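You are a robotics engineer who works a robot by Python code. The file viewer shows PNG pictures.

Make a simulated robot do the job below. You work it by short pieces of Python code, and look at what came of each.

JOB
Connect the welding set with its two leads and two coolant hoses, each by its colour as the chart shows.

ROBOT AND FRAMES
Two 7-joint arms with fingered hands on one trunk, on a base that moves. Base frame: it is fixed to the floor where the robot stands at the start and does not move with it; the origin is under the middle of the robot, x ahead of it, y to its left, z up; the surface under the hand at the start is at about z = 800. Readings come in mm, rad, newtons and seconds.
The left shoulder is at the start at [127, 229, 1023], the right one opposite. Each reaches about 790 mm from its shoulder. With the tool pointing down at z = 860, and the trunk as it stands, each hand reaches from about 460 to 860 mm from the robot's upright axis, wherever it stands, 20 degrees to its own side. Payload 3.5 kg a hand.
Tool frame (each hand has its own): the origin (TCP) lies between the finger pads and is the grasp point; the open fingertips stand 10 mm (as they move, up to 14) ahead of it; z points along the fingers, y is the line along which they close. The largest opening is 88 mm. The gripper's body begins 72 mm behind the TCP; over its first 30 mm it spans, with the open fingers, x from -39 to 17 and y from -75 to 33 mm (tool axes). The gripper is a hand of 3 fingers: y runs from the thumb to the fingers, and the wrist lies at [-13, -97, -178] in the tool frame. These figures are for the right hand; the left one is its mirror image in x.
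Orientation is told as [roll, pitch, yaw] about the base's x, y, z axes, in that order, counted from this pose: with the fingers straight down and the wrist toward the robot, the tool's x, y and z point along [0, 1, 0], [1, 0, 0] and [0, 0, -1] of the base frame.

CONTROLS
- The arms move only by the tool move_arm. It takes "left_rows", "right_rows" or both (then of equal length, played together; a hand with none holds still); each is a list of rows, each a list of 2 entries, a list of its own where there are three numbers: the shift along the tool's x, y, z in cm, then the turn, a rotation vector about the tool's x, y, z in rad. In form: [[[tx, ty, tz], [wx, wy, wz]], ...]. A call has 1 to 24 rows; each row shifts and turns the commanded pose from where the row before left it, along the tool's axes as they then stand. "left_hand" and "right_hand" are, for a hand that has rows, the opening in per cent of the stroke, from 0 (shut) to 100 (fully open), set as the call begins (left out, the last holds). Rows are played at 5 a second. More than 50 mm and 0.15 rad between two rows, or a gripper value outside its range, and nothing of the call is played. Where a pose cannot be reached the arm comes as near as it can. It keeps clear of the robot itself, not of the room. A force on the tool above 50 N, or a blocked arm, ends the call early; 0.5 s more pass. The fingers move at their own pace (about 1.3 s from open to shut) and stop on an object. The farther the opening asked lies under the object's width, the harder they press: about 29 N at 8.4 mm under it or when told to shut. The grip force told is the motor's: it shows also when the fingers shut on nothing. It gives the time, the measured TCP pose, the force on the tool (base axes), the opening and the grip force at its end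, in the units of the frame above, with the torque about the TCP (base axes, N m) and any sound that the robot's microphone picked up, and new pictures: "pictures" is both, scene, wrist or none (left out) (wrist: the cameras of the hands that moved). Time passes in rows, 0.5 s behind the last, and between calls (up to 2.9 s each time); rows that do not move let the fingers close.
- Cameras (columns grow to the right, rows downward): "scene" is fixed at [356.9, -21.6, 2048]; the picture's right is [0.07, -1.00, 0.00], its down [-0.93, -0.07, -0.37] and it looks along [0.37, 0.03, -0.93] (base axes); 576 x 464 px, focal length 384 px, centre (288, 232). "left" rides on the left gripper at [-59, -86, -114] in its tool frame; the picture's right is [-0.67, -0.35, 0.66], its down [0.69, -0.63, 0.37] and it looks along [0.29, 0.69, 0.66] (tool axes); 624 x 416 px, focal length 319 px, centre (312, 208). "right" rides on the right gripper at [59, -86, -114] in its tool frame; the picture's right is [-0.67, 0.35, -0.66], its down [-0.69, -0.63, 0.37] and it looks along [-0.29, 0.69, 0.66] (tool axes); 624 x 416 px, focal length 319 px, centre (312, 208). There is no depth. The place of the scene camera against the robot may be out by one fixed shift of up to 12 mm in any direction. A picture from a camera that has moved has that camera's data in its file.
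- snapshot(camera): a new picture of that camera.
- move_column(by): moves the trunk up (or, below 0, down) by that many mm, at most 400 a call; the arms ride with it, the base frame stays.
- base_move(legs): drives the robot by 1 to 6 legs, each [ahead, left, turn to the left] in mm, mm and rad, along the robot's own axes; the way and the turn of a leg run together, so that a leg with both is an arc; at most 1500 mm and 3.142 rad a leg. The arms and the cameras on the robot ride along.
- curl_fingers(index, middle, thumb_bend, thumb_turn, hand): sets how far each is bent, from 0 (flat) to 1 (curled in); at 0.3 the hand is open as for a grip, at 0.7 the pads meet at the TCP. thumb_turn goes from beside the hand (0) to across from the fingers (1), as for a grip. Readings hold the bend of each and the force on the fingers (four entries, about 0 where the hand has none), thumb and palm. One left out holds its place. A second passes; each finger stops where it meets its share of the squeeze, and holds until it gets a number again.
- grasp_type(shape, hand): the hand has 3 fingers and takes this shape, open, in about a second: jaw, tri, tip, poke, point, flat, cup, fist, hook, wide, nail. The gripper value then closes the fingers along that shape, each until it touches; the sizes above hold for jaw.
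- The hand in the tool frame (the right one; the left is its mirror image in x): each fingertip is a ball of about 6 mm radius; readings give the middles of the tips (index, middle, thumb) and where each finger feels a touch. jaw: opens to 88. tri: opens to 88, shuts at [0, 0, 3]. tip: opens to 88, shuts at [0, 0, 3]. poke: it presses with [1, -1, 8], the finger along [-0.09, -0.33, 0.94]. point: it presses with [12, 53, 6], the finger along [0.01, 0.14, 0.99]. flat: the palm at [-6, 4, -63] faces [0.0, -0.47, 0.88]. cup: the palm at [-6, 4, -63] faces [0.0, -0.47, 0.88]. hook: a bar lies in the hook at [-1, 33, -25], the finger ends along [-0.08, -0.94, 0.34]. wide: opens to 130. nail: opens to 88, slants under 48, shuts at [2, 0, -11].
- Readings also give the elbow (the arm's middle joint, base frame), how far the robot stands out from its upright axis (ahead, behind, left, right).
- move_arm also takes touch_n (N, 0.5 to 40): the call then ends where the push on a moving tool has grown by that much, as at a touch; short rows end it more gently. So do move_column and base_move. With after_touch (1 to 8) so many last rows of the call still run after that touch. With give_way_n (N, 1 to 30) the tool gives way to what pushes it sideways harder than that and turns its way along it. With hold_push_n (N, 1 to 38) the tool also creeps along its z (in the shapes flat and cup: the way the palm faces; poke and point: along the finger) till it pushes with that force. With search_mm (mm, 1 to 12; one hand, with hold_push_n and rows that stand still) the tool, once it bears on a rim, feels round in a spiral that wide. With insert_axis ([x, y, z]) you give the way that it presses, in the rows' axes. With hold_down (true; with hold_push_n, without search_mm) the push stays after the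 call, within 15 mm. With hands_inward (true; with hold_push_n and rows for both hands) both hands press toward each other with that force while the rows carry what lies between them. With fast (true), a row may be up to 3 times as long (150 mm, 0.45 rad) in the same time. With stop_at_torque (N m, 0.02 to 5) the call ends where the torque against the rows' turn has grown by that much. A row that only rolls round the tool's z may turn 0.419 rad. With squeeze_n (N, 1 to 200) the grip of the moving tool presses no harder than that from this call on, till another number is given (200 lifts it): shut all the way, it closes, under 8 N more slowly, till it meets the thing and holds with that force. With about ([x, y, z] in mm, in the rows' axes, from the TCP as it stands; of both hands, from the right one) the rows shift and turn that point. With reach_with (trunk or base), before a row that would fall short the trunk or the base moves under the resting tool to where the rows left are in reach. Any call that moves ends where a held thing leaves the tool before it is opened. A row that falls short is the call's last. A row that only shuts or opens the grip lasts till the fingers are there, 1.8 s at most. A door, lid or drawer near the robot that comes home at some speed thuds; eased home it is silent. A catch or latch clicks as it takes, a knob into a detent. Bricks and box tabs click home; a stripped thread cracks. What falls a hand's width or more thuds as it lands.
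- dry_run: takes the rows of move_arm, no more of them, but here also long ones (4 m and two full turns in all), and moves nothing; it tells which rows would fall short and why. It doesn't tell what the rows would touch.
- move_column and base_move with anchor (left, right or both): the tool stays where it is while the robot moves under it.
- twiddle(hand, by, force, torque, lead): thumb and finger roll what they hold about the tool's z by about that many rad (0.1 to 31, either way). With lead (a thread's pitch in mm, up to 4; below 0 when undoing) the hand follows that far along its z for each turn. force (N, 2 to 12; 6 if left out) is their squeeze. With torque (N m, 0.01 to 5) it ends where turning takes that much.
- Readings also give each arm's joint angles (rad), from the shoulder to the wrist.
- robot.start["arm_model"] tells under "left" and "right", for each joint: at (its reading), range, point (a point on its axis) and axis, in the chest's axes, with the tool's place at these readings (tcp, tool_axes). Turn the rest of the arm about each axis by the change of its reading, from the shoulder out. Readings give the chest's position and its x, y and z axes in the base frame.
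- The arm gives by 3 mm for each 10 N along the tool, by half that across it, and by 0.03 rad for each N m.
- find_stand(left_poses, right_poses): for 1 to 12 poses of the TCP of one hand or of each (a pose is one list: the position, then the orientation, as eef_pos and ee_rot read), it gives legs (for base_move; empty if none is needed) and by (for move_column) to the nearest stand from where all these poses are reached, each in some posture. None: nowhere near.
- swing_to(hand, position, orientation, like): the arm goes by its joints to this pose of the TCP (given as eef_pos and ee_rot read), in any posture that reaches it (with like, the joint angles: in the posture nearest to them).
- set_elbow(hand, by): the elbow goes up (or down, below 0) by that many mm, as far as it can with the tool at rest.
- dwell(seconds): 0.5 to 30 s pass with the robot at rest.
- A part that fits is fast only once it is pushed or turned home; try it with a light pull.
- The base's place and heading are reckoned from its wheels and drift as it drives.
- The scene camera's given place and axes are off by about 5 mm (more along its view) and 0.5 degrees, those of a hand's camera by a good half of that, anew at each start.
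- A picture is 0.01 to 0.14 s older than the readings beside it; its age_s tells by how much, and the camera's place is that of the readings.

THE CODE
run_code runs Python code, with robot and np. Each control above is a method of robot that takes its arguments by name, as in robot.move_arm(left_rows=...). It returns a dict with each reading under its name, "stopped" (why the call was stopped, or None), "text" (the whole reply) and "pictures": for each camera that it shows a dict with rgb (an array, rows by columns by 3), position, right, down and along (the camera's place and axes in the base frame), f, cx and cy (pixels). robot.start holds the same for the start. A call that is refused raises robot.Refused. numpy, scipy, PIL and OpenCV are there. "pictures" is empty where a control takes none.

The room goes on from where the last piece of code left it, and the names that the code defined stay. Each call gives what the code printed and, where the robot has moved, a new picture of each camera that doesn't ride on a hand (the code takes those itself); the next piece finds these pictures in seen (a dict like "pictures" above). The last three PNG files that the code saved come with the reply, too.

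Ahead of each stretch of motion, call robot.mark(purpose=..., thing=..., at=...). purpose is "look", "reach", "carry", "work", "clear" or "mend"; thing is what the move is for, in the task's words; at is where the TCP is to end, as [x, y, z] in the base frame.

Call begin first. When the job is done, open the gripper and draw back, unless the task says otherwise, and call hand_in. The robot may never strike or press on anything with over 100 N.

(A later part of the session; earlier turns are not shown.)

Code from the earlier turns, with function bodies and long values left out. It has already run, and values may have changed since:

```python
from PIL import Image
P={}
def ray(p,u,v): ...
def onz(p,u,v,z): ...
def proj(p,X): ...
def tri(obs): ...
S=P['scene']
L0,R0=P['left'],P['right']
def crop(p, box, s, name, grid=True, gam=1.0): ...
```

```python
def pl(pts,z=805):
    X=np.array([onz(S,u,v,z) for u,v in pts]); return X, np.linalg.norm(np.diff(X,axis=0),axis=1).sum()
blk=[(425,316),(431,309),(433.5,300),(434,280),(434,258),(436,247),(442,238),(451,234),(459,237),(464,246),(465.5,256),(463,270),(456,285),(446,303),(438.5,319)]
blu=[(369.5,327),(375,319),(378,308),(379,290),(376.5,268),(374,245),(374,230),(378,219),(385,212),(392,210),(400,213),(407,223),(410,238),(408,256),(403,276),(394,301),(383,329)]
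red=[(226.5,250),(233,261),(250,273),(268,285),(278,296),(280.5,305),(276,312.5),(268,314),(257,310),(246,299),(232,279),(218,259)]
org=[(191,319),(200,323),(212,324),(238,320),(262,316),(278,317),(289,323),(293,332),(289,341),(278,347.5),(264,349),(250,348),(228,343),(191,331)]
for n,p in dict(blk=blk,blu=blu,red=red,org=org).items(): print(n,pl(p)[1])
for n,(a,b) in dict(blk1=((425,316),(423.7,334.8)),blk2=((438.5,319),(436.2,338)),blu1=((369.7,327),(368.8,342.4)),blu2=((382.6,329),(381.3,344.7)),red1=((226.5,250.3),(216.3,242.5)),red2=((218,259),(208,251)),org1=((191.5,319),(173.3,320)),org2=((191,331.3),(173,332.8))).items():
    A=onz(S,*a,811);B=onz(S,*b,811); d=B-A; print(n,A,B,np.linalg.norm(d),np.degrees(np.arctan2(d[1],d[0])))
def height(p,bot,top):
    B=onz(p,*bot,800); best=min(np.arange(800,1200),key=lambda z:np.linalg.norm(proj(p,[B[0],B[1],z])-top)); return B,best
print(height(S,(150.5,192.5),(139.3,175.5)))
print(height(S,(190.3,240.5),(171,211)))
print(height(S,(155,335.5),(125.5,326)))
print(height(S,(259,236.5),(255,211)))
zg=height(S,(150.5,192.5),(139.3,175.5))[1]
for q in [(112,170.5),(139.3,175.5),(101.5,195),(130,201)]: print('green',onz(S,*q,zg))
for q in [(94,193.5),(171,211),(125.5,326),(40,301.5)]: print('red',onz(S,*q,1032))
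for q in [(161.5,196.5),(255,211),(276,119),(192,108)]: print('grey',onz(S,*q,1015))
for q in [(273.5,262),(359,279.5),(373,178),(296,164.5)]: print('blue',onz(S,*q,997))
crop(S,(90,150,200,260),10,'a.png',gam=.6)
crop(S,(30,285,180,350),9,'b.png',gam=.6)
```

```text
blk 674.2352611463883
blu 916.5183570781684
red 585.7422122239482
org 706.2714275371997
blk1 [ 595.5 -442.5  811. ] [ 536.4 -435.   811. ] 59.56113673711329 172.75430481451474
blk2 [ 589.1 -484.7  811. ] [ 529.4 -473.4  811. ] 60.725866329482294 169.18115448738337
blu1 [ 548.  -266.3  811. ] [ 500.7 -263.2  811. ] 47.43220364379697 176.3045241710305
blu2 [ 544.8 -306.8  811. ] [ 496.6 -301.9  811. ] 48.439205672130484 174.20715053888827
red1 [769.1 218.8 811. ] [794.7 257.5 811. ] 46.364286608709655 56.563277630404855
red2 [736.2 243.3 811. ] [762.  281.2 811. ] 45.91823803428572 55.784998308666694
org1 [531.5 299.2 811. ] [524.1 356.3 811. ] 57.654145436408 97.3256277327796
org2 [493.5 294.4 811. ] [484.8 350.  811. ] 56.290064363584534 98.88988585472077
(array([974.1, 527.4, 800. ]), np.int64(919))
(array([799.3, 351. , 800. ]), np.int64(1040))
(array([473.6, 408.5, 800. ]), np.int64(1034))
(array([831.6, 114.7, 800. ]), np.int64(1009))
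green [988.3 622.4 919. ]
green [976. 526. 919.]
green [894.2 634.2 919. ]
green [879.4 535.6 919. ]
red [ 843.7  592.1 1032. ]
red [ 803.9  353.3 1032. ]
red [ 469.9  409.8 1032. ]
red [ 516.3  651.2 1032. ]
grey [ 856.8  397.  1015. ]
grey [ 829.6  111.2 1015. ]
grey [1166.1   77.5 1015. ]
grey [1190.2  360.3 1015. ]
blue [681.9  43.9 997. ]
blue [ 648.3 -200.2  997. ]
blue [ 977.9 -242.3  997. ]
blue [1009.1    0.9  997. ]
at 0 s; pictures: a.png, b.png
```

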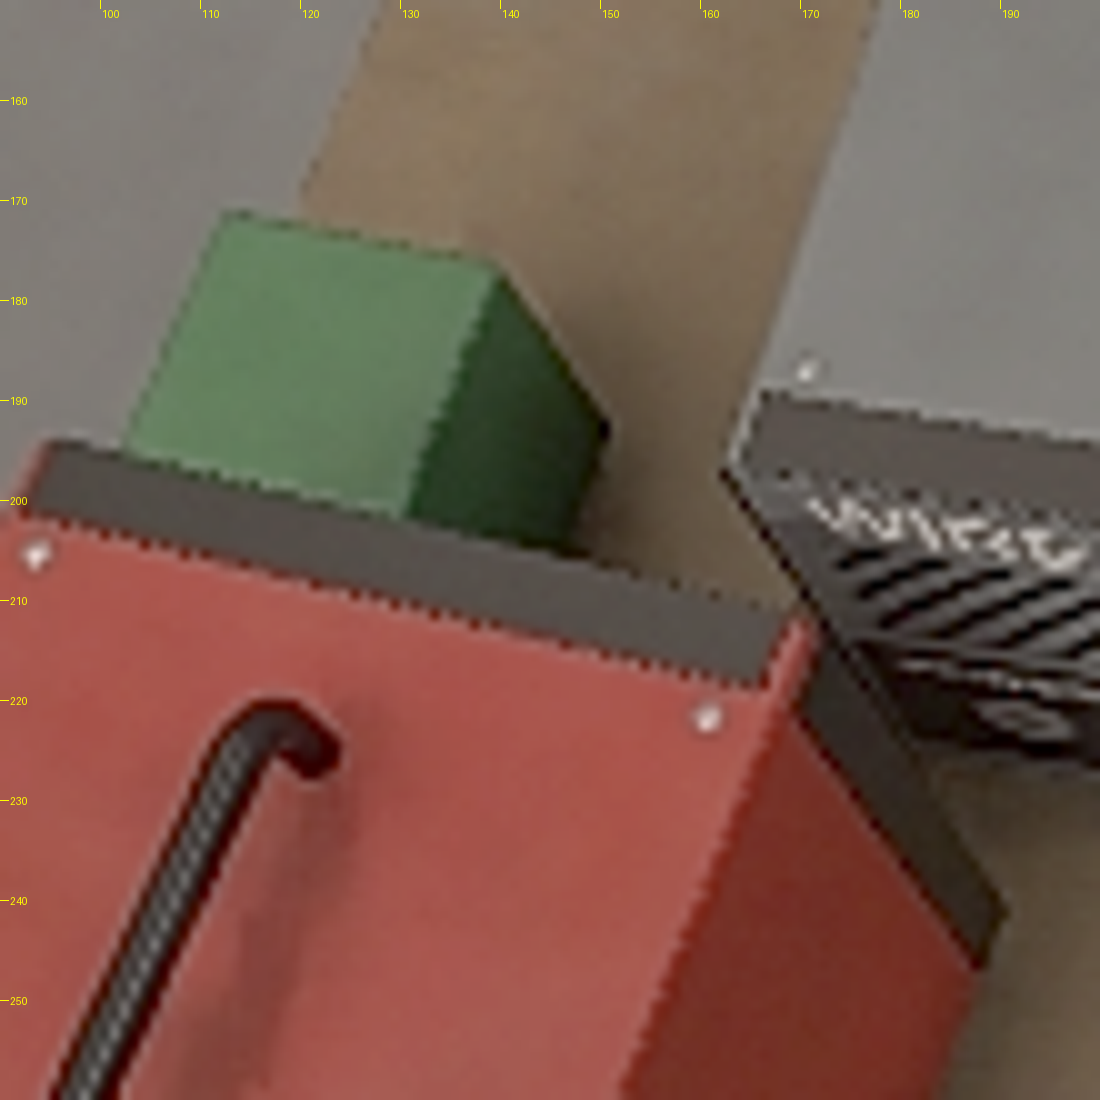

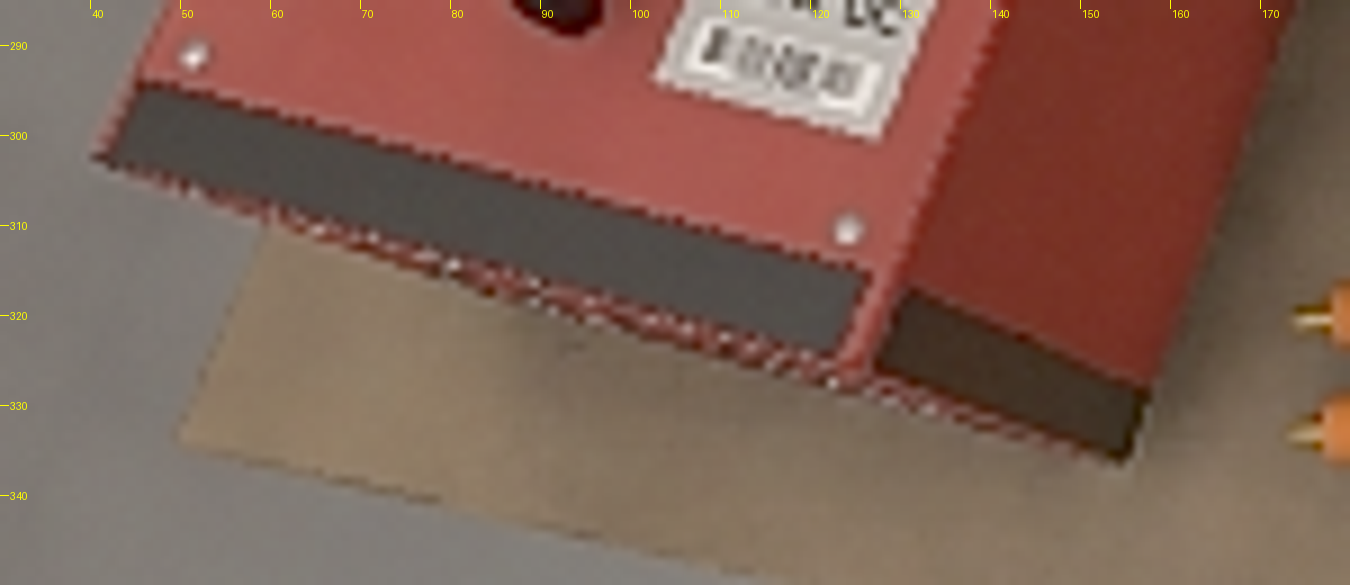

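```python
from scipy.spatial.transform import Rotation as Rot, Slerp
from scipy.optimize import least_squares
R00=np.array([[0,1,0],[1,0,0],[0,0,-1.]]).T
def rpy2R(r): return Rot.from_euler('xyz',r).as_matrix()@R00
def R2rpy(R): return Rot.from_matrix(R@R00.T).as_euler('xyz')
st=robot.start
def pose(h,r=None):
    r=r or st; return np.array(r[h+'_eef_pos'],float), rpy2R(r[h+'_ee_rot'])
for h in ['left','right']:
    p,R=pose(h); c=P[h]
    print(h,R.T@(c['position']-p),np.round(R.T@c['right'],4).tolist(),np.round(R.T@c['down'],4).tolist(),np.round(R.T@c['along'],4).tolist())
def Rz(a): return Rot.from_euler('z',a,degrees=True).as_matrix()
def graspR(h,az,tilt=20,roll=0):
    # plug points along azimuth az; hand leans back by tilt; roll>0 leans the hand to the plug's right
    f=np.array([1.,0,0]);u=np.array([0,0,1.]);t=np.radians(tilt)
    z=-u*np.cos(t)+f*np.sin(t); xf=f*np.cos(t)+u*np.sin(t)
    x=xf if h=='left' else -xf
    R=np.array([x,np.cross(z,x),z]).T
    return Rz(az)@Rot.from_euler('x',roll,degrees=True).as_matrix()@R
def P6(p,R): return [float(v) for v in p]+[float(v) for v in R2rpy(R)]
tests={'Lred':('left',[750,262,812],graspR('left',56)),'LOUT':('left',[815,167,850],graspR('left',-5.4)),'LRET':('left',[645,-12,852],graspR('left',-7.6)),
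'LPOW':('left',[830,345,850],graspR('left',-5.4,20,70)),'RIN':('right',[823,249,850],graspR('right',-5.4)),'RSUP':('right',[630,-131,852],graspR('right',-7.6)),
'Rblue':('right',[535,-265,812],graspR('right',176)),'Lorg':('left',[529,320,812],graspR('left',97)),'Rorg':('right',[529,320,812],graspR('right',97))}
for k,(h,p,R) in tests.items():
    r=robot.find_stand(**{h+'_poses':[P6(p,R)]}); print(k,r['text'] if isinstance(r,dict) else r)
print(tri([(L0,289,263.5),(S,190.3,240.5)]))
crop(S,(40,330,576,464),3,'a.png',gam=.6)
```

```text
left [ -60.6  -85.1 -113.1] [-0.6709, -0.3477, 0.6551] [0.6838, -0.6316, 0.3652] [0.2867, 0.693, 0.6615]
right [  59.5  -87.4 -113.6] [-0.6713, 0.3466, -0.6551] [-0.6842, -0.6295, 0.3681] [-0.2848, 0.6954, 0.6598]
Lred legs: [[75.0, 0.0, 0.0]]
by: 0.0
LOUT legs: [[225.0, 0.0, 0.0]]
by: 0.0
LRET legs: [[75.0, 0.0, 0.0]]
by: 0.0
LPOW legs: [[225.0, 0.0, 0.0]]
by: 0.0
RIN legs: [[225.0, 150.0, 0.0]]
by: 0.0
RSUP legs: []
by: 0.0
Rblue legs: []
by: 0.0
Lorg legs: []
by: 0.0
Rorg legs: [[225.0, 150.0, 0.0]]
by: 0.0
(array([801. , 351.7, 796.2]), [array([-0.1,  0.2]), array([ 0.2, -0.1])])
at 0 s; pictures: scene, a.png
```

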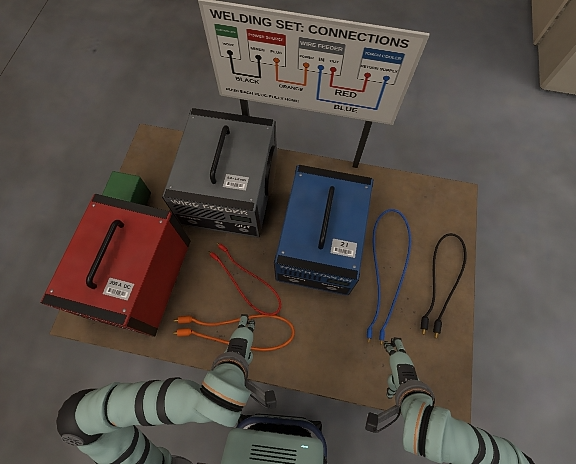

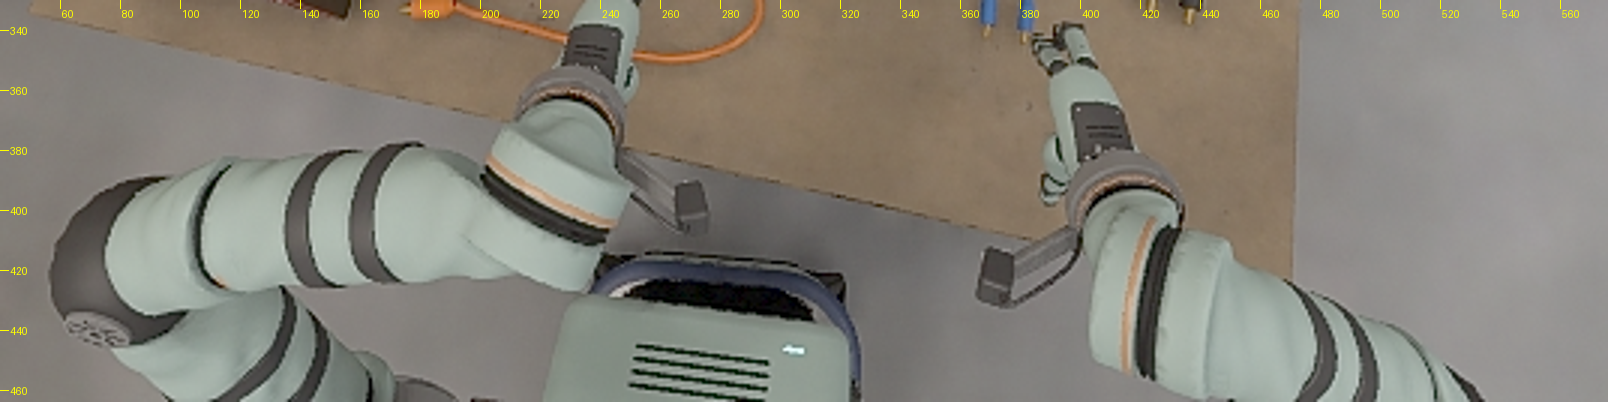

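```python
AM=robot.start['arm_model']
def chest(r): return np.array(r['chest position'],float), np.array(r['chest axes'],float).T
def rodr(a,t):
    K=np.array([[0,-a[2],a[1]],[a[2],0,-a[0]],[-a[1],a[0],0]]); return np.eye(3)+np.sin(t)*K+(1-np.cos(t))*K@K
AMn={h:dict(at=np.array(AM[h]['at']),pt=np.array(AM[h]['point']),ax=np.array([np.array(a)/np.linalg.norm(a) for a in AM[h]['axis']]),tcp=np.array(AM[h]['tcp']),R=Rot.from_matrix(np.array(AM[h]['tool_axes']).T).as_matrix(),rng=np.array(AM[h]['range'])) for h in AM}
def fk(h,q,ch):
    m=AMn[h]; R=ch[1].copy(); t=ch[0].copy(); pts=[];axs=[]
    for i in range(7):
        pts.append(R@m['pt'][i]+t); axs.append(R@m['ax'][i])
        Ri=rodr(m['ax'][i],q[i]-m['at'][i]); t=t+R@(m['pt'][i]-Ri@m['pt'][i]); R=R@Ri
    return R@m['tcp']+t,R@m['R'],np.array(pts),np.array(axs)
def ik(h,p,R,ch,q0,it=60,marg=0.03):
    q=np.array(q0,float); lo,hi=AMn[h]['rng'][:,0]+marg,AMn[h]['rng'][:,1]-marg
    q=np.clip(q,lo,hi)
    for _ in range(it):
        x,Rx,pts,axs=fk(h,q,ch)
        e=np.r_[(p-x)/300,Rot.from_matrix(R@Rx.T).as_rotvec()]
        if np.linalg.norm(e)<1e-4: break
        J=np.vstack([np.cross(axs,x-pts).T/300,axs.T])
        n=np.linalg.norm(e); e=e*min(1,.4/n)
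        free=np.ones(7,bool)
        for _2 in range(3):
            Jf=J*free; dq=Jf.T@np.linalg.solve(Jf@Jf.T+1e-3*np.eye(6),e)
            bad=((q+dq>hi)&(q>=hi-1e-6))|((q+dq<lo)&(q<=lo+1e-6))
            if not (bad&free).any(): break
            free&=~bad
        q=np.clip(q+dq,lo,hi)
    x,Rx,pts,axs=fk(h,q,ch)
    return q,np.linalg.norm(p-x)+300*np.linalg.norm(Rot.from_matrix(R@Rx.T).as_rotvec())
ch0=chest(st)
def chest_at(x,y,a,ch=ch0,b0=(-0.5,0.2,-0.006)):
    Rr=Rz(a-np.degrees(b0[2])); return Rr@(ch[0]-[b0[0],b0[1],0])+[x,y,0],Rr@ch[1]
# boxes: front right corner, azimuth of depth axis, depth, width, top
BOX={'red':((473,408.5),-9.9,333,245,1036),'grey':((831,113),-5.4,338,286,1015),'blue':((648,-198),-7.5,331,245,998),'green':((876,537),-7,100,100,920)}
def sdbox(X,b):
    (x,y),a,D,W,T=b; q=(np.atleast_2d(X)-[x,y,800])@Rz(a); c=np.array([D/2,W/2,(T-800)/2]); d=np.abs(q-c)-c
    return np.linalg.norm(np.maximum(d,0),axis=1)+np.minimum(d.max(1),0)
def sdhandle(X,b):
    (x,y),a,D,W,T=b; q=(np.atleast_2d(X)-[x,y,800])@Rz(a); c=np.array([D/2,W/2,T-800+20]); d=np.abs(q-c)-[D*.33,8,24]
    return np.linalg.norm(np.maximum(d,0),axis=1)+np.minimum(d.max(1),0)
TABLE=((331,-565),-5.4,800,1310,800)
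def sdtable(X):
    q=(np.atleast_2d(X)-[331,-565,800])@Rz(-5.4); d=np.abs(q-[400,655,-20])-[400,655,20]
    return np.linalg.norm(np.maximum(d,0),axis=1)+np.minimum(d.max(1),0)
def handspheres(h):
    s=[('fing',5,14,0,7),('fing',-9,14,0,7),('fing',5,28,-20,8),('fing',-12,28,-20,8),('fing',5,36,-42,9),('fing',-14,36,-42,9),('fing',5,25,-65,12),('fing',-14,25,-65,12),
       ('thumb',0,-15,0,7),('thumb',3,-28,-20,10),('thumb',6,-38,-45,13),('thumb',2,-40,-70,18),
       ('palm',-12,8,-82,26),('palm',-12,-20,-92,27),('palm',-12,-45,-100,28),('flange',-13,-60,-129,38),('cam',68,-94,-125,22),('cam',35,-80,-135,16),('wrist',-13,-97,-178,56)]
    sg=1 if h=='right' else -1
    return [a[0] for a in s],np.array([[sg*a[1],a[2],a[3]] for a in s],float),np.array([a[4] for a in s],float)
def clear(h,p,R,q=None,ch=None,skip=()):
    n,X,r=handspheres(h); X=X@R.T+p; n=list(n)
    if q is not None:
        _,_,pts,_=fk(h,q,ch)
        for nm,a,b,rr in [('upper',pts[1],pts[3],58),('fore',pts[3],pts[4],56),('fore',pts[4],pts[5],48)]:
            for t in np.linspace(0,1,7): X=np.vstack([X,a+(b-a)*t]); r=np.r_[r,rr]; n.append(nm)
    out={}
    for k in list(BOX)+['table']:
        d=(sdtable(X) if k=='table' else np.minimum(sdbox(X,BOX[k]),sdhandle(X,BOX[k]) if k!='green' else 1e9))-r
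        for i,nm in enumerate(n):
            if nm in skip or (k=='table' and nm in('fing','thumb')): continue
            if d[i]<out.get(nm,(1e9,))[0]: out[nm]=(round(float(d[i])),k)
    return out
rng=np.random.default_rng(0)
def sols(h,p,R,ch,n=30):
    o=[]
    for i in range(n):
        q0=rng.uniform(AMn[h]['rng'][:,0],AMn[h]['rng'][:,1]); q,e=ik(h,np.array(p,float),R,ch,q0)
        if e<1: o.append(q)
    return o
np.set_printoptions(precision=2,suppress=True,linewidth=200)
for h in ['left','right']:
    x,Rx,pts,axs=fk(h,st[h+'_joint angles'],ch0); print(x,pts, np.linalg.norm(pts[3]-pts[1]),np.linalg.norm(pts[5]-pts[3]))
    print([round(float(np.degrees(np.arccos(axs[i]@axs[i+1])))) for i in range(6)])
ch=chest_at(110,0,-5.4)
for k in ['Lred','LOUT','LRET','LPOW']:
    h,p,R=tests[k]; print(k)
    for q in sols(h,p,R,ch,20)[:10]:
        c=clear(h,np.array(p,float),R,q,ch); print('  ',q,fk(h,q,ch)[2][3].round(),{a:b for a,b in c.items() if b[0]<30})
```

```text
[ 424.73   70.51 1192.81] [[ 108.11  171.91  988.42]
 [ 125.76  227.79 1021.85]
 [ 168.62  270.03 1089.25]
 [ 274.35  342.99 1258.72]
 [ 301.21  266.56 1310.13]
 [ 327.51   83.62 1370.41]
 [ 360.7    83.46 1326.55]] 302.4144082609601 287.3483416429786
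[90, 90, 90, 90, 60, 60]
[ 403.07 -228.64 1186.63] [[ 108.09 -174.09  988.44]
 [ 127.31 -230.11 1020.6 ]
 [ 154.94 -303.53 1065.47]
 [ 229.35 -457.88 1191.58]
 [ 261.7  -399.88 1260.82]
 [ 305.71 -241.29 1364.24]
 [ 338.94 -241.28 1320.41]] 302.529836065985 287.3166624753137
[90, 90, 90, 90, 60, 60]
Lred
   [ 2.49  0.05  2.52  1.91 -0.7  -1.1  -2.01] [ 502.   74. 1132.] {}
   [ 2.5   0.07  2.54  1.91 -0.71 -1.08 -2.03] [ 502.   77. 1136.] {}
   [ 0.95  1.23 -0.41  1.9  -2.63  1.47  2.85] [432. 461. 919.] {'upper': (-9, 'red'), 'fore': (-74, 'red')}
   [ 1.02  1.32 -0.55  1.9  -2.54  1.36  2.95] [432. 468. 946.] {'upper': (-7, 'red'), 'fore': (-79, 'red')}
   [-0.58  2.54  0.52  1.78 -1.98  0.39 -2.55] [ 436.  384. 1152.] {'fore': (21, 'red')}
   [ 1.63  1.54 -1.38  1.93 -2.33  0.97 -2.97] [ 436.  465. 1047.] {'upper': (-10, 'red'), 'fore': (-64, 'red')}
   [-0.58  2.54  0.52  1.78 -1.98  0.39 -2.55] [ 436.  384. 1152.] {'fore': (21, 'red')}
   [-0.58  2.54  0.52  1.78  1.35 -0.39  0.79] [ 436.  384. 1152.] {'fore': (20, 'red')}
   [ 0.99  1.29 -0.49  1.9  -2.57  1.4   2.92] [432. 466. 937.] {'upper': (-8, 'red'), 'fore': (-77, 'red')}
   [ 1.16 -0.06  0.76  1.91  2.11  2.32  1.15] [472. 149. 790.] {'upper': (-68, 'table'), 'fore': (-66, 'table')}
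LOUT
   [ 1.75  0.    1.34  1.23  1.55  2.75 -0.2 ] [543. 119. 942.] {'fing': (6, 'grey'), 'thumb': (14, 'grey'), 'palm': (12, 'grey'), 'flange': (15, 'grey'), 'wrist': (14, 'grey'), 'fore': (22, 'grey')}
   [ 1.43  0.22  0.68  1.21  1.59 -2.76 -0.48] [538. 197. 875.] {'fing': (6, 'grey'), 'thumb': (14, 'grey'), 'palm': (12, 'grey'), 'flange': (15, 'grey'), 'wrist': (14, 'grey'), 'upper': (17, 'table'), 'fore': (19, 'table')}
   [ 2.23  0.12  2.24  1.22  1.24  2.   -0.04] [ 540.  111. 1073.] {'fing': (6, 'grey'), 'thumb': (14, 'grey'), 'palm': (12, 'grey'), 'flange': (15, 'grey'), 'wrist': (14, 'grey'), 'fore': (22, 'grey')}
   [ 1.29  0.58  0.1   1.2  -2.83  2.19  1.02] [529. 296. 876.] {'fing': (6, 'grey'), 'thumb': (14, 'grey'), 'palm': (12, 'grey'), 'flange': (15, 'grey'), 'wrist': (14, 'grey'), 'upper': (18, 'table'), 'fore': (20, 'table')}
   [ 1.41  1.   -0.64  1.21 -1.86  1.55  1.4 ] [518. 377. 952.] {'fing': (6, 'grey'), 'thumb': (14, 'grey'), 'palm': (12, 'grey'), 'flange': (15, 'grey'), 'wrist': (14, 'grey'), 'upper': (-34, 'red'), 'fore': (-32, 'red')}
   [ 1.91  1.18 -1.64  1.23 -0.98  1.07  1.32] [ 514.  381. 1061.] {'fing': (6, 'grey'), 'thumb': (14, 'grey'), 'palm': (12, 'grey'), 'flange': (15, 'grey'), 'wrist': (14, 'grey'), 'upper': (-26, 'red'), 'fore': (-26, 'red')}
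   [ 1.29  0.61  0.04  1.2   1.87 -2.13 -0.6 ] [528. 305. 879.] {'fing': (6, 'grey'), 'thumb': (14, 'grey'), 'palm': (12, 'grey'), 'flange': (15, 'grey'), 'wrist': (14, 'grey'), 'upper': (21, 'table'), 'fore': (22, 'grey')}
   [ 1.75  0.    1.34  1.23  1.55  2.76 -0.2 ] [543. 119. 941.] {'fing': (6, 'grey'), 'thumb': (14, 'grey'), 'palm': (12, 'grey'), 'flange': (15, 'grey'), 'wrist': (14, 'grey'), 'fore': (22, 'grey')}
   [ 1.82  1.18 -1.47  1.23  2.63 -1.13 -1.16] [ 514.  385. 1045.] {'fing': (6, 'grey'), 'thumb': (14, 'grey'), 'palm': (12, 'grey'), 'flange': (15, 'grey'), 'wrist': (14, 'grey'), 'upper': (-40, 'red'), 'fore': (-38, 'red')}
   [ 2.31  1.03 -2.43  1.21 -2.82 -0.94 -1.72] [ 517.  330. 1132.] {'fing': (6, 'grey'), 'thumb': (14, 'grey'), 'palm': (12, 'grey'), 'flange': (15, 'grey'), 'wrist': (14, 'grey'), 'fore': (22, 'grey')}
LRET
   [ 2.66  0.85 -2.44  1.97 -2.82 -0.19 -1.81] [ 485.  265. 1214.] {'fing': (12, 'blue'), 'thumb': (20, 'blue'), 'palm': (18, 'blue'), 'flange': (21, 'blue')}
   [1.1  0.05 0.01 1.96 2.68 2.74 1.06] [470. 166. 784.] {'fing': (12, 'blue'), 'thumb': (20, 'blue'), 'palm': (18, 'blue'), 'flange': (21, 'blue'), 'upper': (-74, 'table'), 'fore': (-72, 'table')}
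   [1.1  0.02 0.03 1.96 2.58 2.81 0.96] [467. 157. 783.] {'fing': (12, 'blue'), 'thumb': (20, 'blue'), 'palm': (18, 'blue'), 'flange': (21, 'blue'), 'upper': (-75, 'table'), 'fore': (-73, 'table')}
   [ 2.33  1.07 -1.98  1.99  2.02 -0.43 -0.42] [ 510.  331. 1145.] {'fing': (12, 'blue'), 'thumb': (20, 'blue'), 'palm': (18, 'blue'), 'flange': (21, 'blue')}
   [ 1.25  0.7  -0.51  1.97 -2.43  1.73  2.1 ] [521. 318. 872.] {'fing': (12, 'blue'), 'thumb': (20, 'blue'), 'palm': (18, 'blue'), 'flange': (21, 'blue'), 'upper': (14, 'table'), 'fore': (16, 'table')}
   [ 1.5   0.97 -0.9   1.98 -2.06  1.27  2.37] [530. 359. 961.] {'fing': (12, 'blue'), 'thumb': (20, 'blue'), 'palm': (18, 'blue'), 'flange': (21, 'blue'), 'upper': (-19, 'red'), 'fore': (-17, 'red')}
   [ 2.44  1.02 -2.13  1.98  2.18 -0.32 -0.59] [ 503.  315. 1168.] {'fing': (12, 'blue'), 'thumb': (20, 'blue'), 'palm': (18, 'blue'), 'flange': (21, 'blue')}
   [ 2.68  0.84 -2.46  1.97 -2.68 -0.19 -1.93] [ 483.  261. 1217.] {'fing': (12, 'blue'), 'thumb': (20, 'blue'), 'palm': (18, 'blue'), 'flange': (21, 'blue')}
   [ 1.32  0.8  -0.63  1.97  1.77 -1.56 -0.01] [525. 337. 902.] {'fing': (12, 'blue'), 'thumb': (20, 'blue'), 'palm': (18, 'blue'), 'flange': (21, 'blue'), 'upper': (4, 'red'), 'fore': (6, 'red')}
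   [ 1.1   0.01  0.04  1.96  1.94 -2.83  0.33] [466. 155. 783.] {'fing': (12, 'blue'), 'thumb': (20, 'blue'), 'palm': (18, 'blue'), 'flange': (21, 'blue'), 'upper': (-75, 'table'), 'fore': (-73, 'table')}
LPOW
   [ 2.2  -0.03  2.19  1.28  0.84  0.94  0.41] [ 528.   75. 1050.] {'fing': (7, 'grey'), 'thumb': (12, 'red'), 'palm': (14, 'grey'), 'flange': (17, 'grey'), 'wrist': (15, 'grey'), 'fore': (24, 'grey')}
   [ 1.76 -0.13  1.39  1.28  1.29  1.51  0.13] [526.  84. 934.] {'fing': (7, 'grey'), 'thumb': (12, 'red'), 'palm': (14, 'grey'), 'flange': (17, 'grey'), 'wrist': (15, 'grey'), 'fore': (24, 'grey')}
   [ 1.74  1.1  -1.36  1.28 -2.65  1.85  1.29] [ 525.  372. 1023.] {'fing': (7, 'grey'), 'thumb': (12, 'red'), 'palm': (14, 'grey'), 'flange': (17, 'grey'), 'wrist': (15, 'grey'), 'upper': (-31, 'red'), 'fore': (-29, 'red')}
   [1.26 0.45 0.11 1.26 1.98 2.42 0.19] [525. 263. 853.] {'fing': (7, 'grey'), 'thumb': (12, 'red'), 'palm': (14, 'grey'), 'flange': (17, 'grey'), 'wrist': (15, 'grey'), 'upper': (-5, 'table'), 'fore': (-3, 'table')}
   [ 2.35  0.9  -2.54  1.27 -1.67  1.14  1.65] [ 528.  293. 1138.] {'fing': (7, 'grey'), 'thumb': (12, 'red'), 'palm': (14, 'grey'), 'flange': (17, 'grey'), 'wrist': (15, 'grey'), 'fore': (24, 'grey')}
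   [ 1.39  0.92 -0.65  1.27  1.4  -2.25 -0.7 ] [525. 359. 934.] {'fing': (7, 'grey'), 'thumb': (12, 'red'), 'palm': (14, 'grey'), 'flange': (17, 'grey'), 'wrist': (15, 'grey'), 'upper': (-18, 'red'), 'fore': (-16, 'red')}
   [1.26 0.46 0.09 1.26 2.   2.42 0.2 ] [525. 267. 854.] {'fing': (7, 'grey'), 'thumb': (12, 'red'), 'palm': (14, 'grey'), 'flange': (17, 'grey'), 'wrist': (15, 'grey'), 'upper': (-4, 'table'), 'fore': (-2, 'table')}
   [ 1.33  0.84 -0.49  1.27  2.72  2.34  0.68] [525. 346. 913.] {'fing': (7, 'grey'), 'thumb': (12, 'red'), 'palm': (14, 'grey'), 'flange': (17, 'grey'), 'wrist': (15, 'grey'), 'upper': (-6, 'red'), 'fore': (-4, 'red')}
   [ 1.63  1.07 -1.15  1.28 -2.83  1.97  1.18] [525. 373. 998.] {'fing': (7, 'grey'), 'thumb': (12, 'red'), 'palm': (14, 'grey'), 'flange': (17, 'grey'), 'wrist': (15, 'grey'), 'upper': (-32, 'red'), 'fore': (-30, 'red')}
   [ 1.26  0.5   0.04  1.26  0.78 -2.44 -1.04] [525. 276. 857.] {'fing': (7, 'grey'), 'thumb': (12, 'red'), 'palm': (14, 'grey'), 'flange': (17, 'grey'), 'wrist': (15, 'grey'), 'upper': (-1, 'table'), 'fore': (1, 'table')}
at 0 s; pictures: none, as the robot has not moved
```

```python
from scipy.interpolate import CubicSpline, PchipInterpolator
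from scipy.spatial.transform import RotationSpline
LOG=[]; PICS=[]
def rec(r,tag=''):
    global st
    if 'left_eef_pos' in r: st=r
    LOG.append((tag,r)); return r
def show(h,r=None):
    r=r or st
    print('t',r['t'],'stopped',r['stopped'],'| pos',r[h+'_eef_pos'],'rot',r[h+'_ee_rot'],'F',r[h+'_wrist_force'],'T',r[h+'_wrist_torque'],'gap',r[h+'_finger_gap'],'grip',r[h+'_gripper_force'])
    print('  tips',r[h+'_fingertips'],'ff',r[h+'_finger forces'],'q',r[h+'_joint angles'],'elbow',r[h+'_elbow'],'chest',r['chest position'])
    known=set(robot.start.keys())
    ex={k:v for k,v in r.items() if k not in known}
    if ex: print('  extra',ex)
    lines=r['text'].split('\n'); o=[l for l in lines if not any(l.startswith(k+':') for k in r.keys())]
    if o: print('  text',o)
def snap(h,tag=''):
    r=robot.snapshot(camera=h); p=r['pictures'][h]
    if h!='scene':
        p['tcp'],p['R']=pose(h); p['tips']=np.array(st[h+'_fingertips']); p['base']=st['robot x, y, heading']
    p['h']=h; p['tag']=tag; PICS.append(p); return p
def save(p,name,s=2,gam=.8):
    crop(p,(0,0,p['rgb'].shape[1],p['rgb'].shape[0]),s,name,gam=gam)
def path(p0,R0,wps,step=42,rstep=.125,ease=True,n=None):
    ps=[np.array(p0,float)]+[np.array(w[0],float) for w in wps]; Rs=[R0]+[w[1] for w in wps]
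    d=[max(np.linalg.norm(ps[i+1]-ps[i])/step,np.linalg.norm(Rot.from_matrix(Rs[i].T@Rs[i+1]).as_rotvec())/rstep,1e-3) for i in range(len(wps))]
    s=np.r_[0,np.cumsum(d)]
    if len(wps)>1:
        fp=PchipInterpolator(s,np.array(ps))
        q=Rot.from_matrix(np.array(Rs)).as_quat()
        for i in range(1,len(q)):
            if q[i]@q[i-1]<0: q[i]*=-1
        fq=PchipInterpolator(s,q); fr=lambda t:Rot.from_quat(fq(t))
    else:
        fp=lambda t:ps[0]+np.outer(t/s[-1],ps[1]-ps[0]); fr=Slerp(s,Rot.from_matrix(np.array(Rs)))
    t=np.linspace(0,s[-1],600); X=fp(t); RR=fr(t)
    ds=np.maximum(np.linalg.norm(np.diff(X,axis=0),axis=1)/step,(RR[:-1].inv()*RR[1:]).magnitude()/rstep)+1e-9
    c=np.r_[0,np.cumsum(ds)]
    if n is None: n=max(1,int(np.ceil(c[-1]+(1.3 if ease and c[-1]>1 else 0))))
    w=np.ones(n)
    if ease and n>=3: w[0]=.5; w[-1]=.35
    if ease and n>=6: w[-2]=.8
    tt=np.clip(np.interp(np.cumsum(w)/w.sum()*c[-1],c,t),0,s[-1])
    return list(zip(fp(tt),fr(tt).as_matrix()))
def torows(p0,R0,poses):
    rows=[];p,R=np.array(p0,float),R0
    for q,Q in poses:
        rows.append([(R.T@(q-p)/10).tolist(),Rot.from_matrix(R.T@Q).as_rotvec().tolist()]); p,R=q,Q
    return rows
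def simulate(h,poses,q0=None,ch=None,skip=(),thr=25,verbose=True):
    q=np.array(st[h+'_joint angles'] if q0 is None else q0); ch=ch or chest(st); worst={};emax=0;dq=0
    for p,R in poses:
        qn,e=ik(h,p,R,ch,q); dq=max(dq,np.abs(qn-q).max()); q=qn; emax=max(emax,e)
        for a,b in clear(h,p,R,q,ch,skip).items():
            if b[0]<worst.get(a,(1e9,))[0]: worst[a]=b
    if verbose: print('sim n',len(poses),'err',round(emax,1),'dq',round(dq,2),'q',q,'elbow',fk(h,q,ch)[2][3].round(),{a:b for a,b in worst.items() if b[0]<thr})
    return q
def plan(h,wps,**k):
    p0,R0=pose(h); poses=path(p0,R0,wps,**k); return poses,torows(p0,R0,poses)
def dry(h,rows):
    for i in [0]:
        r=robot.dry_run(**{h+'_rows':rows[:24]}); print('dry:',r['text'][:600])
def run(h,rows,hand=None,tag='',**k):
    for i in range(0,len(rows),24):
        a={h+'_rows':rows[i:i+24]}
        if hand is not None and i==0: a[h+'_hand']=hand
        r=rec(robot.move_arm(**a,**k),tag)
        if r['stopped']: break
    show(h); return r
for c in ['left','right']:
    P[c]['tcp'],P[c]['R']=pose(c); P[c]['h']=c; P[c]['tips']=np.array(st[c+'_fingertips']); P[c]['base']=st['robot x, y, heading']
robot.mark(purpose='reach',thing='red coolant hose, first plug',at=[780,236,814])
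r=rec(robot.base_move(legs=[[100,-65,-0.088]]),'base1')
print(r['text'])
L1=snap('left','L1');R1=snap('right','R1')
save(L1,'a.png');save(R1,'b.png')
```

```text
t: 1.8
left_eef_pos: [531.3, -36.0, 1190.7]
left_ee_rot: [0.001, 0.0, -0.085]
left_wrist_force: [-0.3, 0.0, 0.2]
left_wrist_torque: [0.0, -0.03, 0.01]
left_finger_gap: 87.9
left_gripper_force: 0.0
left_shape: jaw
left_bend: [0.3, 0.3, 0.3, 0.97]
left_finger forces: [0.1, 0.1, 0.0, 0.0, 0.0, 0.0]
left_fingertips: [[-5.5, 49.0, 2.8], [9.7, 49.7, 2.7], [0.5, -49.9, 0.8]]
left_joint angles: [2.864, 1.077, -1.428, 1.716, 2.67, -2.157, 2.019]
left_elbow: [401.2, 250.4, 1259.9]
right_eef_pos: [484.1, -332.3, 1184.6]
right_ee_rot: [0.003, 0.001, -0.085]
right_wrist_force: [0.5, -0.3, -0.1]
right_wrist_torque: [-0.01, -0.03, 0.0]
right_finger_gap: 87.4
right_gripper_force: 0.0
right_shape: jaw
right_bend: [0.3, 0.3, 0.3, 0.97]
right_finger forces: [0.1, 0.1, 0.0, 0.1, 0.1, 0.1]
right_fingertips: [[4.7, 49.3, 1.7], [-8.9, 49.9, 2.8], [-0.6, -50.1, 1.1]]
right_joint angles: [2.765, 1.536, -1.292, 1.904, -2.114, 2.372, -3.012]
right_elbow: [289.2, -546.8, 1193.4]
trunk travel left (down, up): [-94.0, 361.0]
robot x, y, heading: [99.8, -73.9, -0.086]
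stands out: [493.0, 252.0, 404.0, 524.0]
chest position: [173.1, -77.4, 1002.0]
chest axes: [[0.9378, -0.0795, -0.3379], [0.0846, 0.9964, 0.0004], [0.3367, -0.029, 0.9412]]
at 2 s; pictures: scene, a.png, b.png
```

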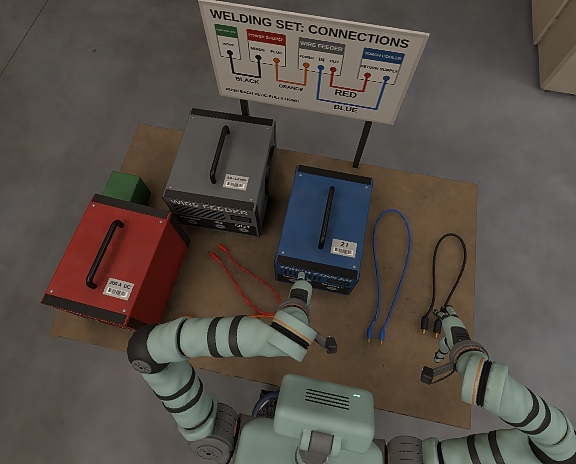

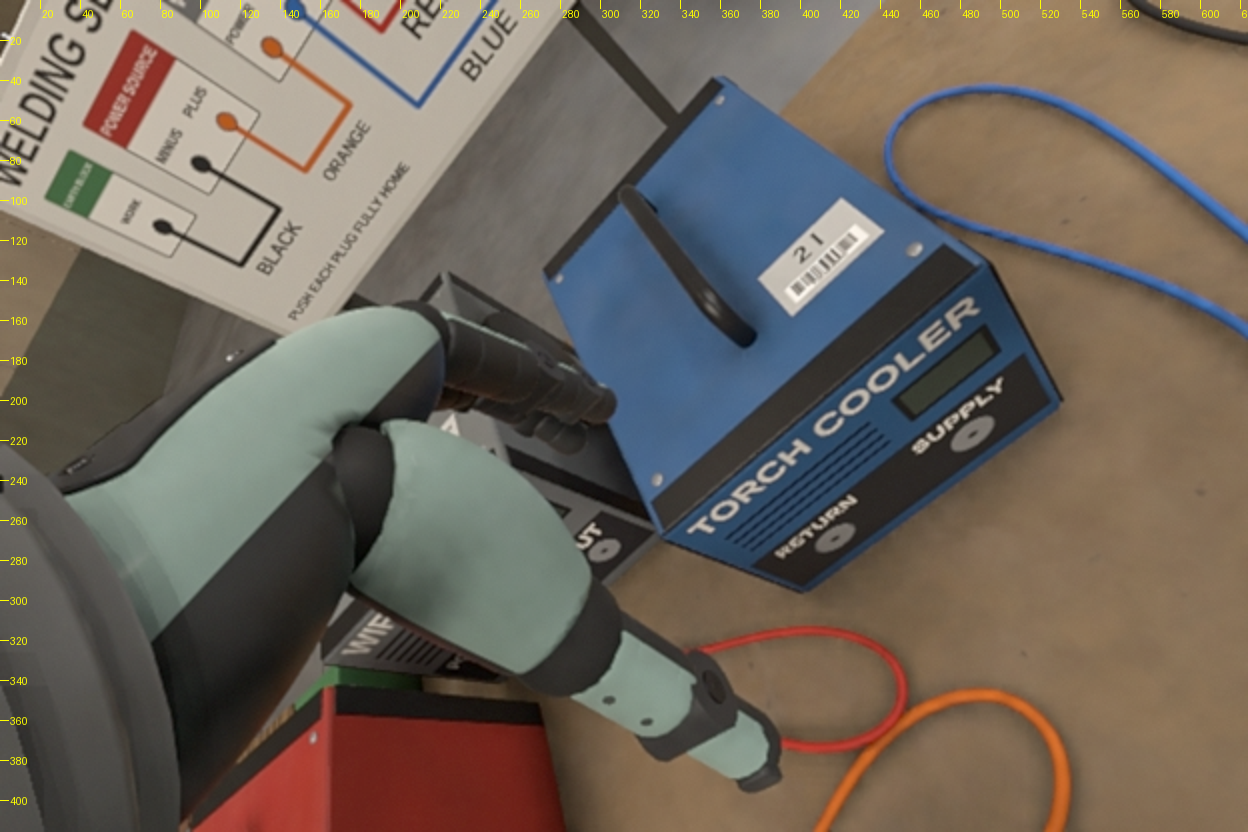

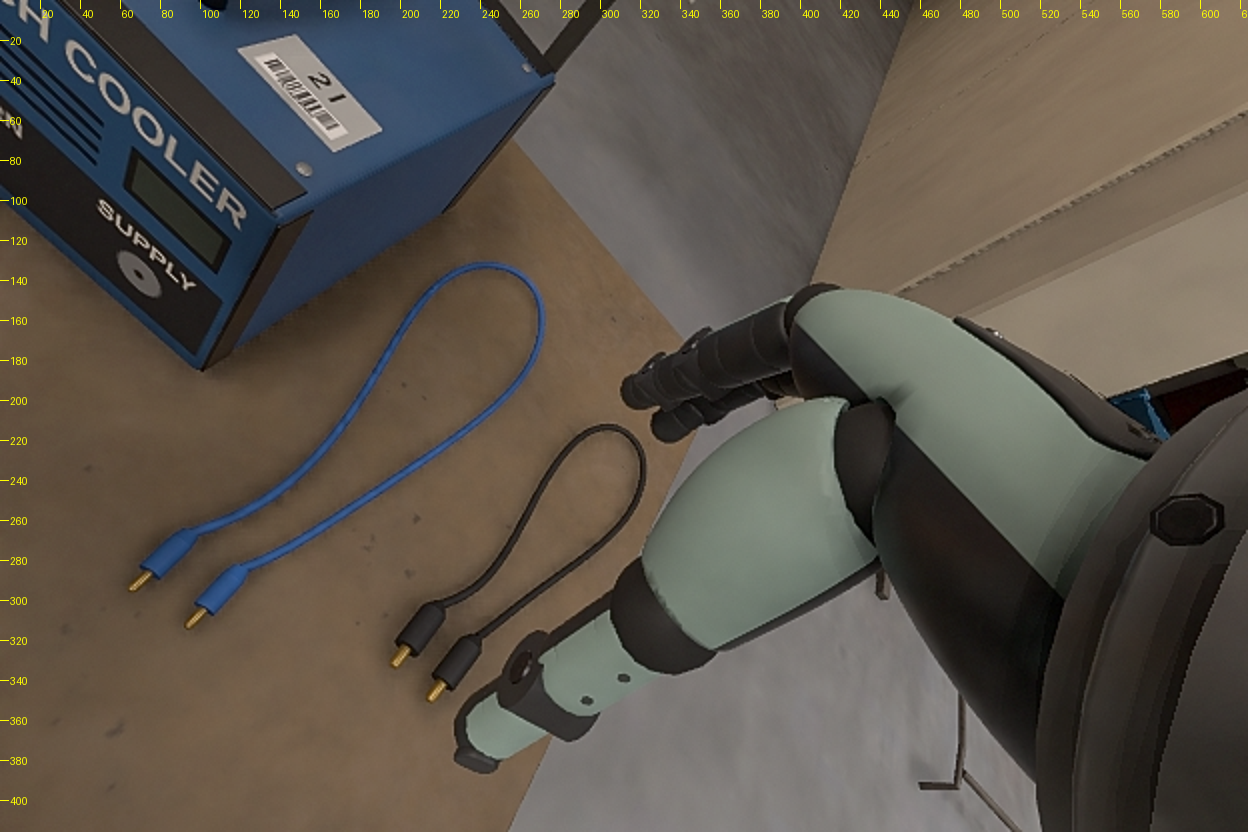

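```python
Rg=graspR('left',56)
poses,rows=plan('left',[([680,150,1090],graspR('left',68,10)),([772,226,925],Rg)])
simulate('left',poses); dry('left',rows)
q=simulate('left',poses+path(poses[-1][0],Rg,[([777,232,813],Rg)]))
g=dict(position=np.array([772,226,925])+Rg@[-59,-86,-114],right=Rg@[-.671,-.348,.655],down=Rg@[.684,-.632,.365],along=Rg@[.287,.693,.661],f=319,cx=312,cy=208)
for n,X in dict(red1=[780,236,808],red2=[748,260,808],POW=[852,343,845],IN=[844,247,845],OUT=[835,165,845]).items(): print(n,proj(g,X))
```

```text
sim n 13 err 0.0 dq 0.17 q [ 1.69  1.54 -1.14  1.7   1.74 -1.22  0.38] elbow [ 423.  393. 1064.] {'upper': (1, 'red'), 'fore': (-9, 'red')}
dry: every row is in reach
left fingertips at the last pose, as now bent (base frame): [[811.0, 195.0, 923.0], [819.0, 206.0, 927.0], [731.0, 254.0, 925.0]]
sim n 17 err 0.0 dq 0.17 q [ 1.48  1.49 -1.21  1.71  1.45 -0.94  0.41] elbow [ 428.  396. 1027.] {'upper': (-12, 'red'), 'fore': (-28, 'red')}
red1 [454.7  279.75]
red2 [495.97 333.83]
POW [329.87 382.28]
IN [352.72 270.79]
OUT [375.48 169.08]
at 2 s; pictures: scene
```

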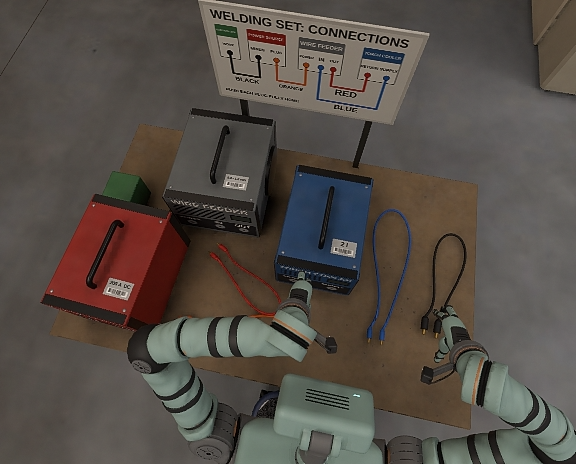

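```python
def swivel(h,q,ch):
    pts=fk(h,q,ch)[2]; s,e,w=pts[1],pts[3],pts[5]; a=(w-s)/np.linalg.norm(w-s)
    up=np.array([0,0,1.])-a*a[2]; up/=np.linalg.norm(up); side=np.cross(up,a)*(1 if h=='left' else -1)
    return np.degrees(np.arctan2((e-s)@side,(e-s)@up))   # 0 up, 90 outward
def iks(h,p,R,ch,q0,sw,it=80,marg=.03):
    q=np.array(q0,float); lo,hi=AMn[h]['rng'][:,0]+marg,AMn[h]['rng'][:,1]-marg
    def f(q):
        x,Rx,_,_=fk(h,q,ch); return np.r_[(p-x)/300,Rot.from_matrix(R@Rx.T).as_rotvec(),0.1*np.radians(swivel(h,q,ch)-sw)]
    r=least_squares(f,np.clip(q,lo+1e-6,hi-1e-6),bounds=(lo,hi),max_nfev=it); e=r.fun
    return r.x,300*np.linalg.norm(e[:6])
def family(h,p,R,ch,sws=(15,30,45,60,75),n=6):
    p=np.array(p,float); base=np.array([2.3,1.1,-2,1.6,0,0,0])
    for sw in sws:
        found=[]
        for w in [(2,-1,0),(-2,1,0),(0,1,2),(0,-1,-2),(2,1,-2),(-2,-1,2),(0,-1,2),(0,1,-2)][:n+2]:
            q0=base.copy(); q0[4:]=w; q,e=iks(h,p,R,ch,q0,sw,40)
            if e<1.5 and abs(swivel(h,q,ch)-sw)<6 and not any(np.abs(q-f).max()<.3 for f in found): found.append(q)
        for q in found:
            c=clear(h,p,R,q,ch); print('  sw',sw,q,fk(h,q,ch)[2][3].round(),{a:b for a,b in c.items() if b[0]<60 and a in('upper','fore')})
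ch=chest(st); print(swivel('left',st['left_joint angles'],ch),swivel('right',st['right_joint angles'],ch))
for k,(p,R) in dict(pre=([772,226,925],Rg),g=([777,232,813],Rg),RET=([645,-12,852],graspR('left',-7.6)),OUT=([815,167,850],graspR('left',-5.4)),ORG=([529,320,815],graspR('left',97)),POW=([830,345,850],graspR('left',-5.4,20,60))).items():
    print(k); family('left',p,R,ch,sws=(15,30,45,60))
```

```text
62.48120156195241 96.34175839078434
pre
  sw 60 [ 2.57  1.47 -2.32  1.69  1.86 -0.77  0.26] [ 411.  361. 1158.] {}
g
  sw 45 [ 2.41  1.34 -2.5   1.7   1.43 -0.38  0.53] [ 448.  340. 1141.] {'fore': (42, 'red')}
  sw 45 [ 2.41  1.34 -2.5   1.7  -1.9   0.38 -2.81] [ 448.  340. 1141.] {'fore': (42, 'red')}
  sw 60 [ 2.11  1.47 -2.05  1.71  1.45 -0.62  0.47] [ 438.  372. 1098.] {'upper': (23, 'red'), 'fore': (6, 'red')}
  sw 60 [ 2.15  1.46 -2.1   1.71 -2.    0.6  -2.97] [ 438.  369. 1103.] {'upper': (27, 'red'), 'fore': (9, 'red')}
RET
  sw 45 [ 2.56  1.13 -2.37  2.    2.79 -0.32 -1.3 ] [ 464.  279. 1185.] {'fore': (40, 'blue')}
  sw 45 [ 2.56  1.13 -2.37  2.   -0.51  0.32  1.68] [ 464.  279. 1185.] {'fore': (40, 'blue')}
  sw 60 [ 2.29  1.26 -2.    2.01  2.24 -0.5  -0.75] [ 471.  316. 1136.] {'fore': (40, 'blue')}
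  sw 60 [ 2.29  1.26 -2.    2.01 -1.16  0.5   2.14] [ 472.  316. 1136.] {'fore': (40, 'blue')}
OUT
  sw 30 [ 2.27  1.04 -2.54  1.04 -0.12  1.15  0.7 ] [ 506.  272. 1121.] {'fore': (22, 'grey')}
  sw 30 [ 2.27  1.04 -2.54  1.04 -2.63 -1.15 -1.81] [ 506.  272. 1121.] {'fore': (22, 'grey')}
  sw 45 [ 2.17  1.13 -2.26  1.05 -0.39  1.14  0.85] [ 501.  294. 1103.] {'fore': (22, 'grey')}
  sw 45 [ 2.2   1.11 -2.34  1.05 -2.83 -1.14 -1.71] [ 502.  288. 1109.] {'fore': (22, 'grey')}
  sw 60 [ 2.01  1.2  -1.91  1.06 -0.72  1.18  1.  ] [ 497.  314. 1077.] {'upper': (40, 'red'), 'fore': (22, 'red')}
ORG
POW
  sw 30 [ 2.29  1.03 -2.54  1.1   2.3  -1.03 -1.26] [ 506.  267. 1126.] {'fore': (24, 'grey')}
  sw 30 [ 2.29  1.03 -2.54  1.1  -1.39  1.03  1.33] [ 506.  267. 1126.] {'fore': (24, 'grey')}
  sw 45 [ 2.19  1.12 -2.27  1.11  2.13 -1.17 -1.16] [ 501.  290. 1108.] {'fore': (24, 'grey')}
  sw 45 [ 2.19  1.12 -2.27  1.11 -1.66  1.18  1.34] [ 501.  290. 1108.] {'fore': (24, 'grey')}
  sw 60 [ 2.02  1.19 -1.91  1.11  1.96 -1.35 -1.08] [ 498.  312. 1080.] {'upper': (43, 'red'), 'fore': (24, 'grey')}
  sw 60 [ 2.02  1.19 -1.91  1.11 -1.95  1.35  1.3 ] [ 498.  312. 1080.] {'upper': (43, 'red'), 'fore': (24, 'grey')}
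at 2 s; pictures: none, as the robot has not moved
```

```python
S1=seen['scene']
crop(S1,(110,300,420,464),5,'a.png',gam=.55)
crop(S,(200,380,360,464),8,'b.png',gam=.45)
for z in (200,300,600,800): print(z,onz(S,280,414,z),onz(S,242,416,z),onz(S,321,421,z),onz(S,265,389,z))
crop(L1,(130,300,300,416),8,'c.png',gam=.6)
```

```text
200 [240.99   4.83 200.  ] [221.02 169.05 200.  ] [ 226.64 -174.5   200.  ] [336.6   79.66 200.  ]
300 [247.26   3.4  300.  ] [228.37 158.74 300.  ] [ 233.69 -166.23  300.  ] [337.7   74.18 300.  ]
600 [266.08  -0.89 600.  ] [250.43 127.79 600.  ] [ 254.84 -141.4   600.  ] [341.    57.74 600.  ]
800 [278.62  -3.75 800.  ] [265.14 107.15 800.  ] [ 268.94 -124.86  800.  ] [343.19  46.78 800.  ]
at 2 s; pictures: a.png, b.png, c.png
```

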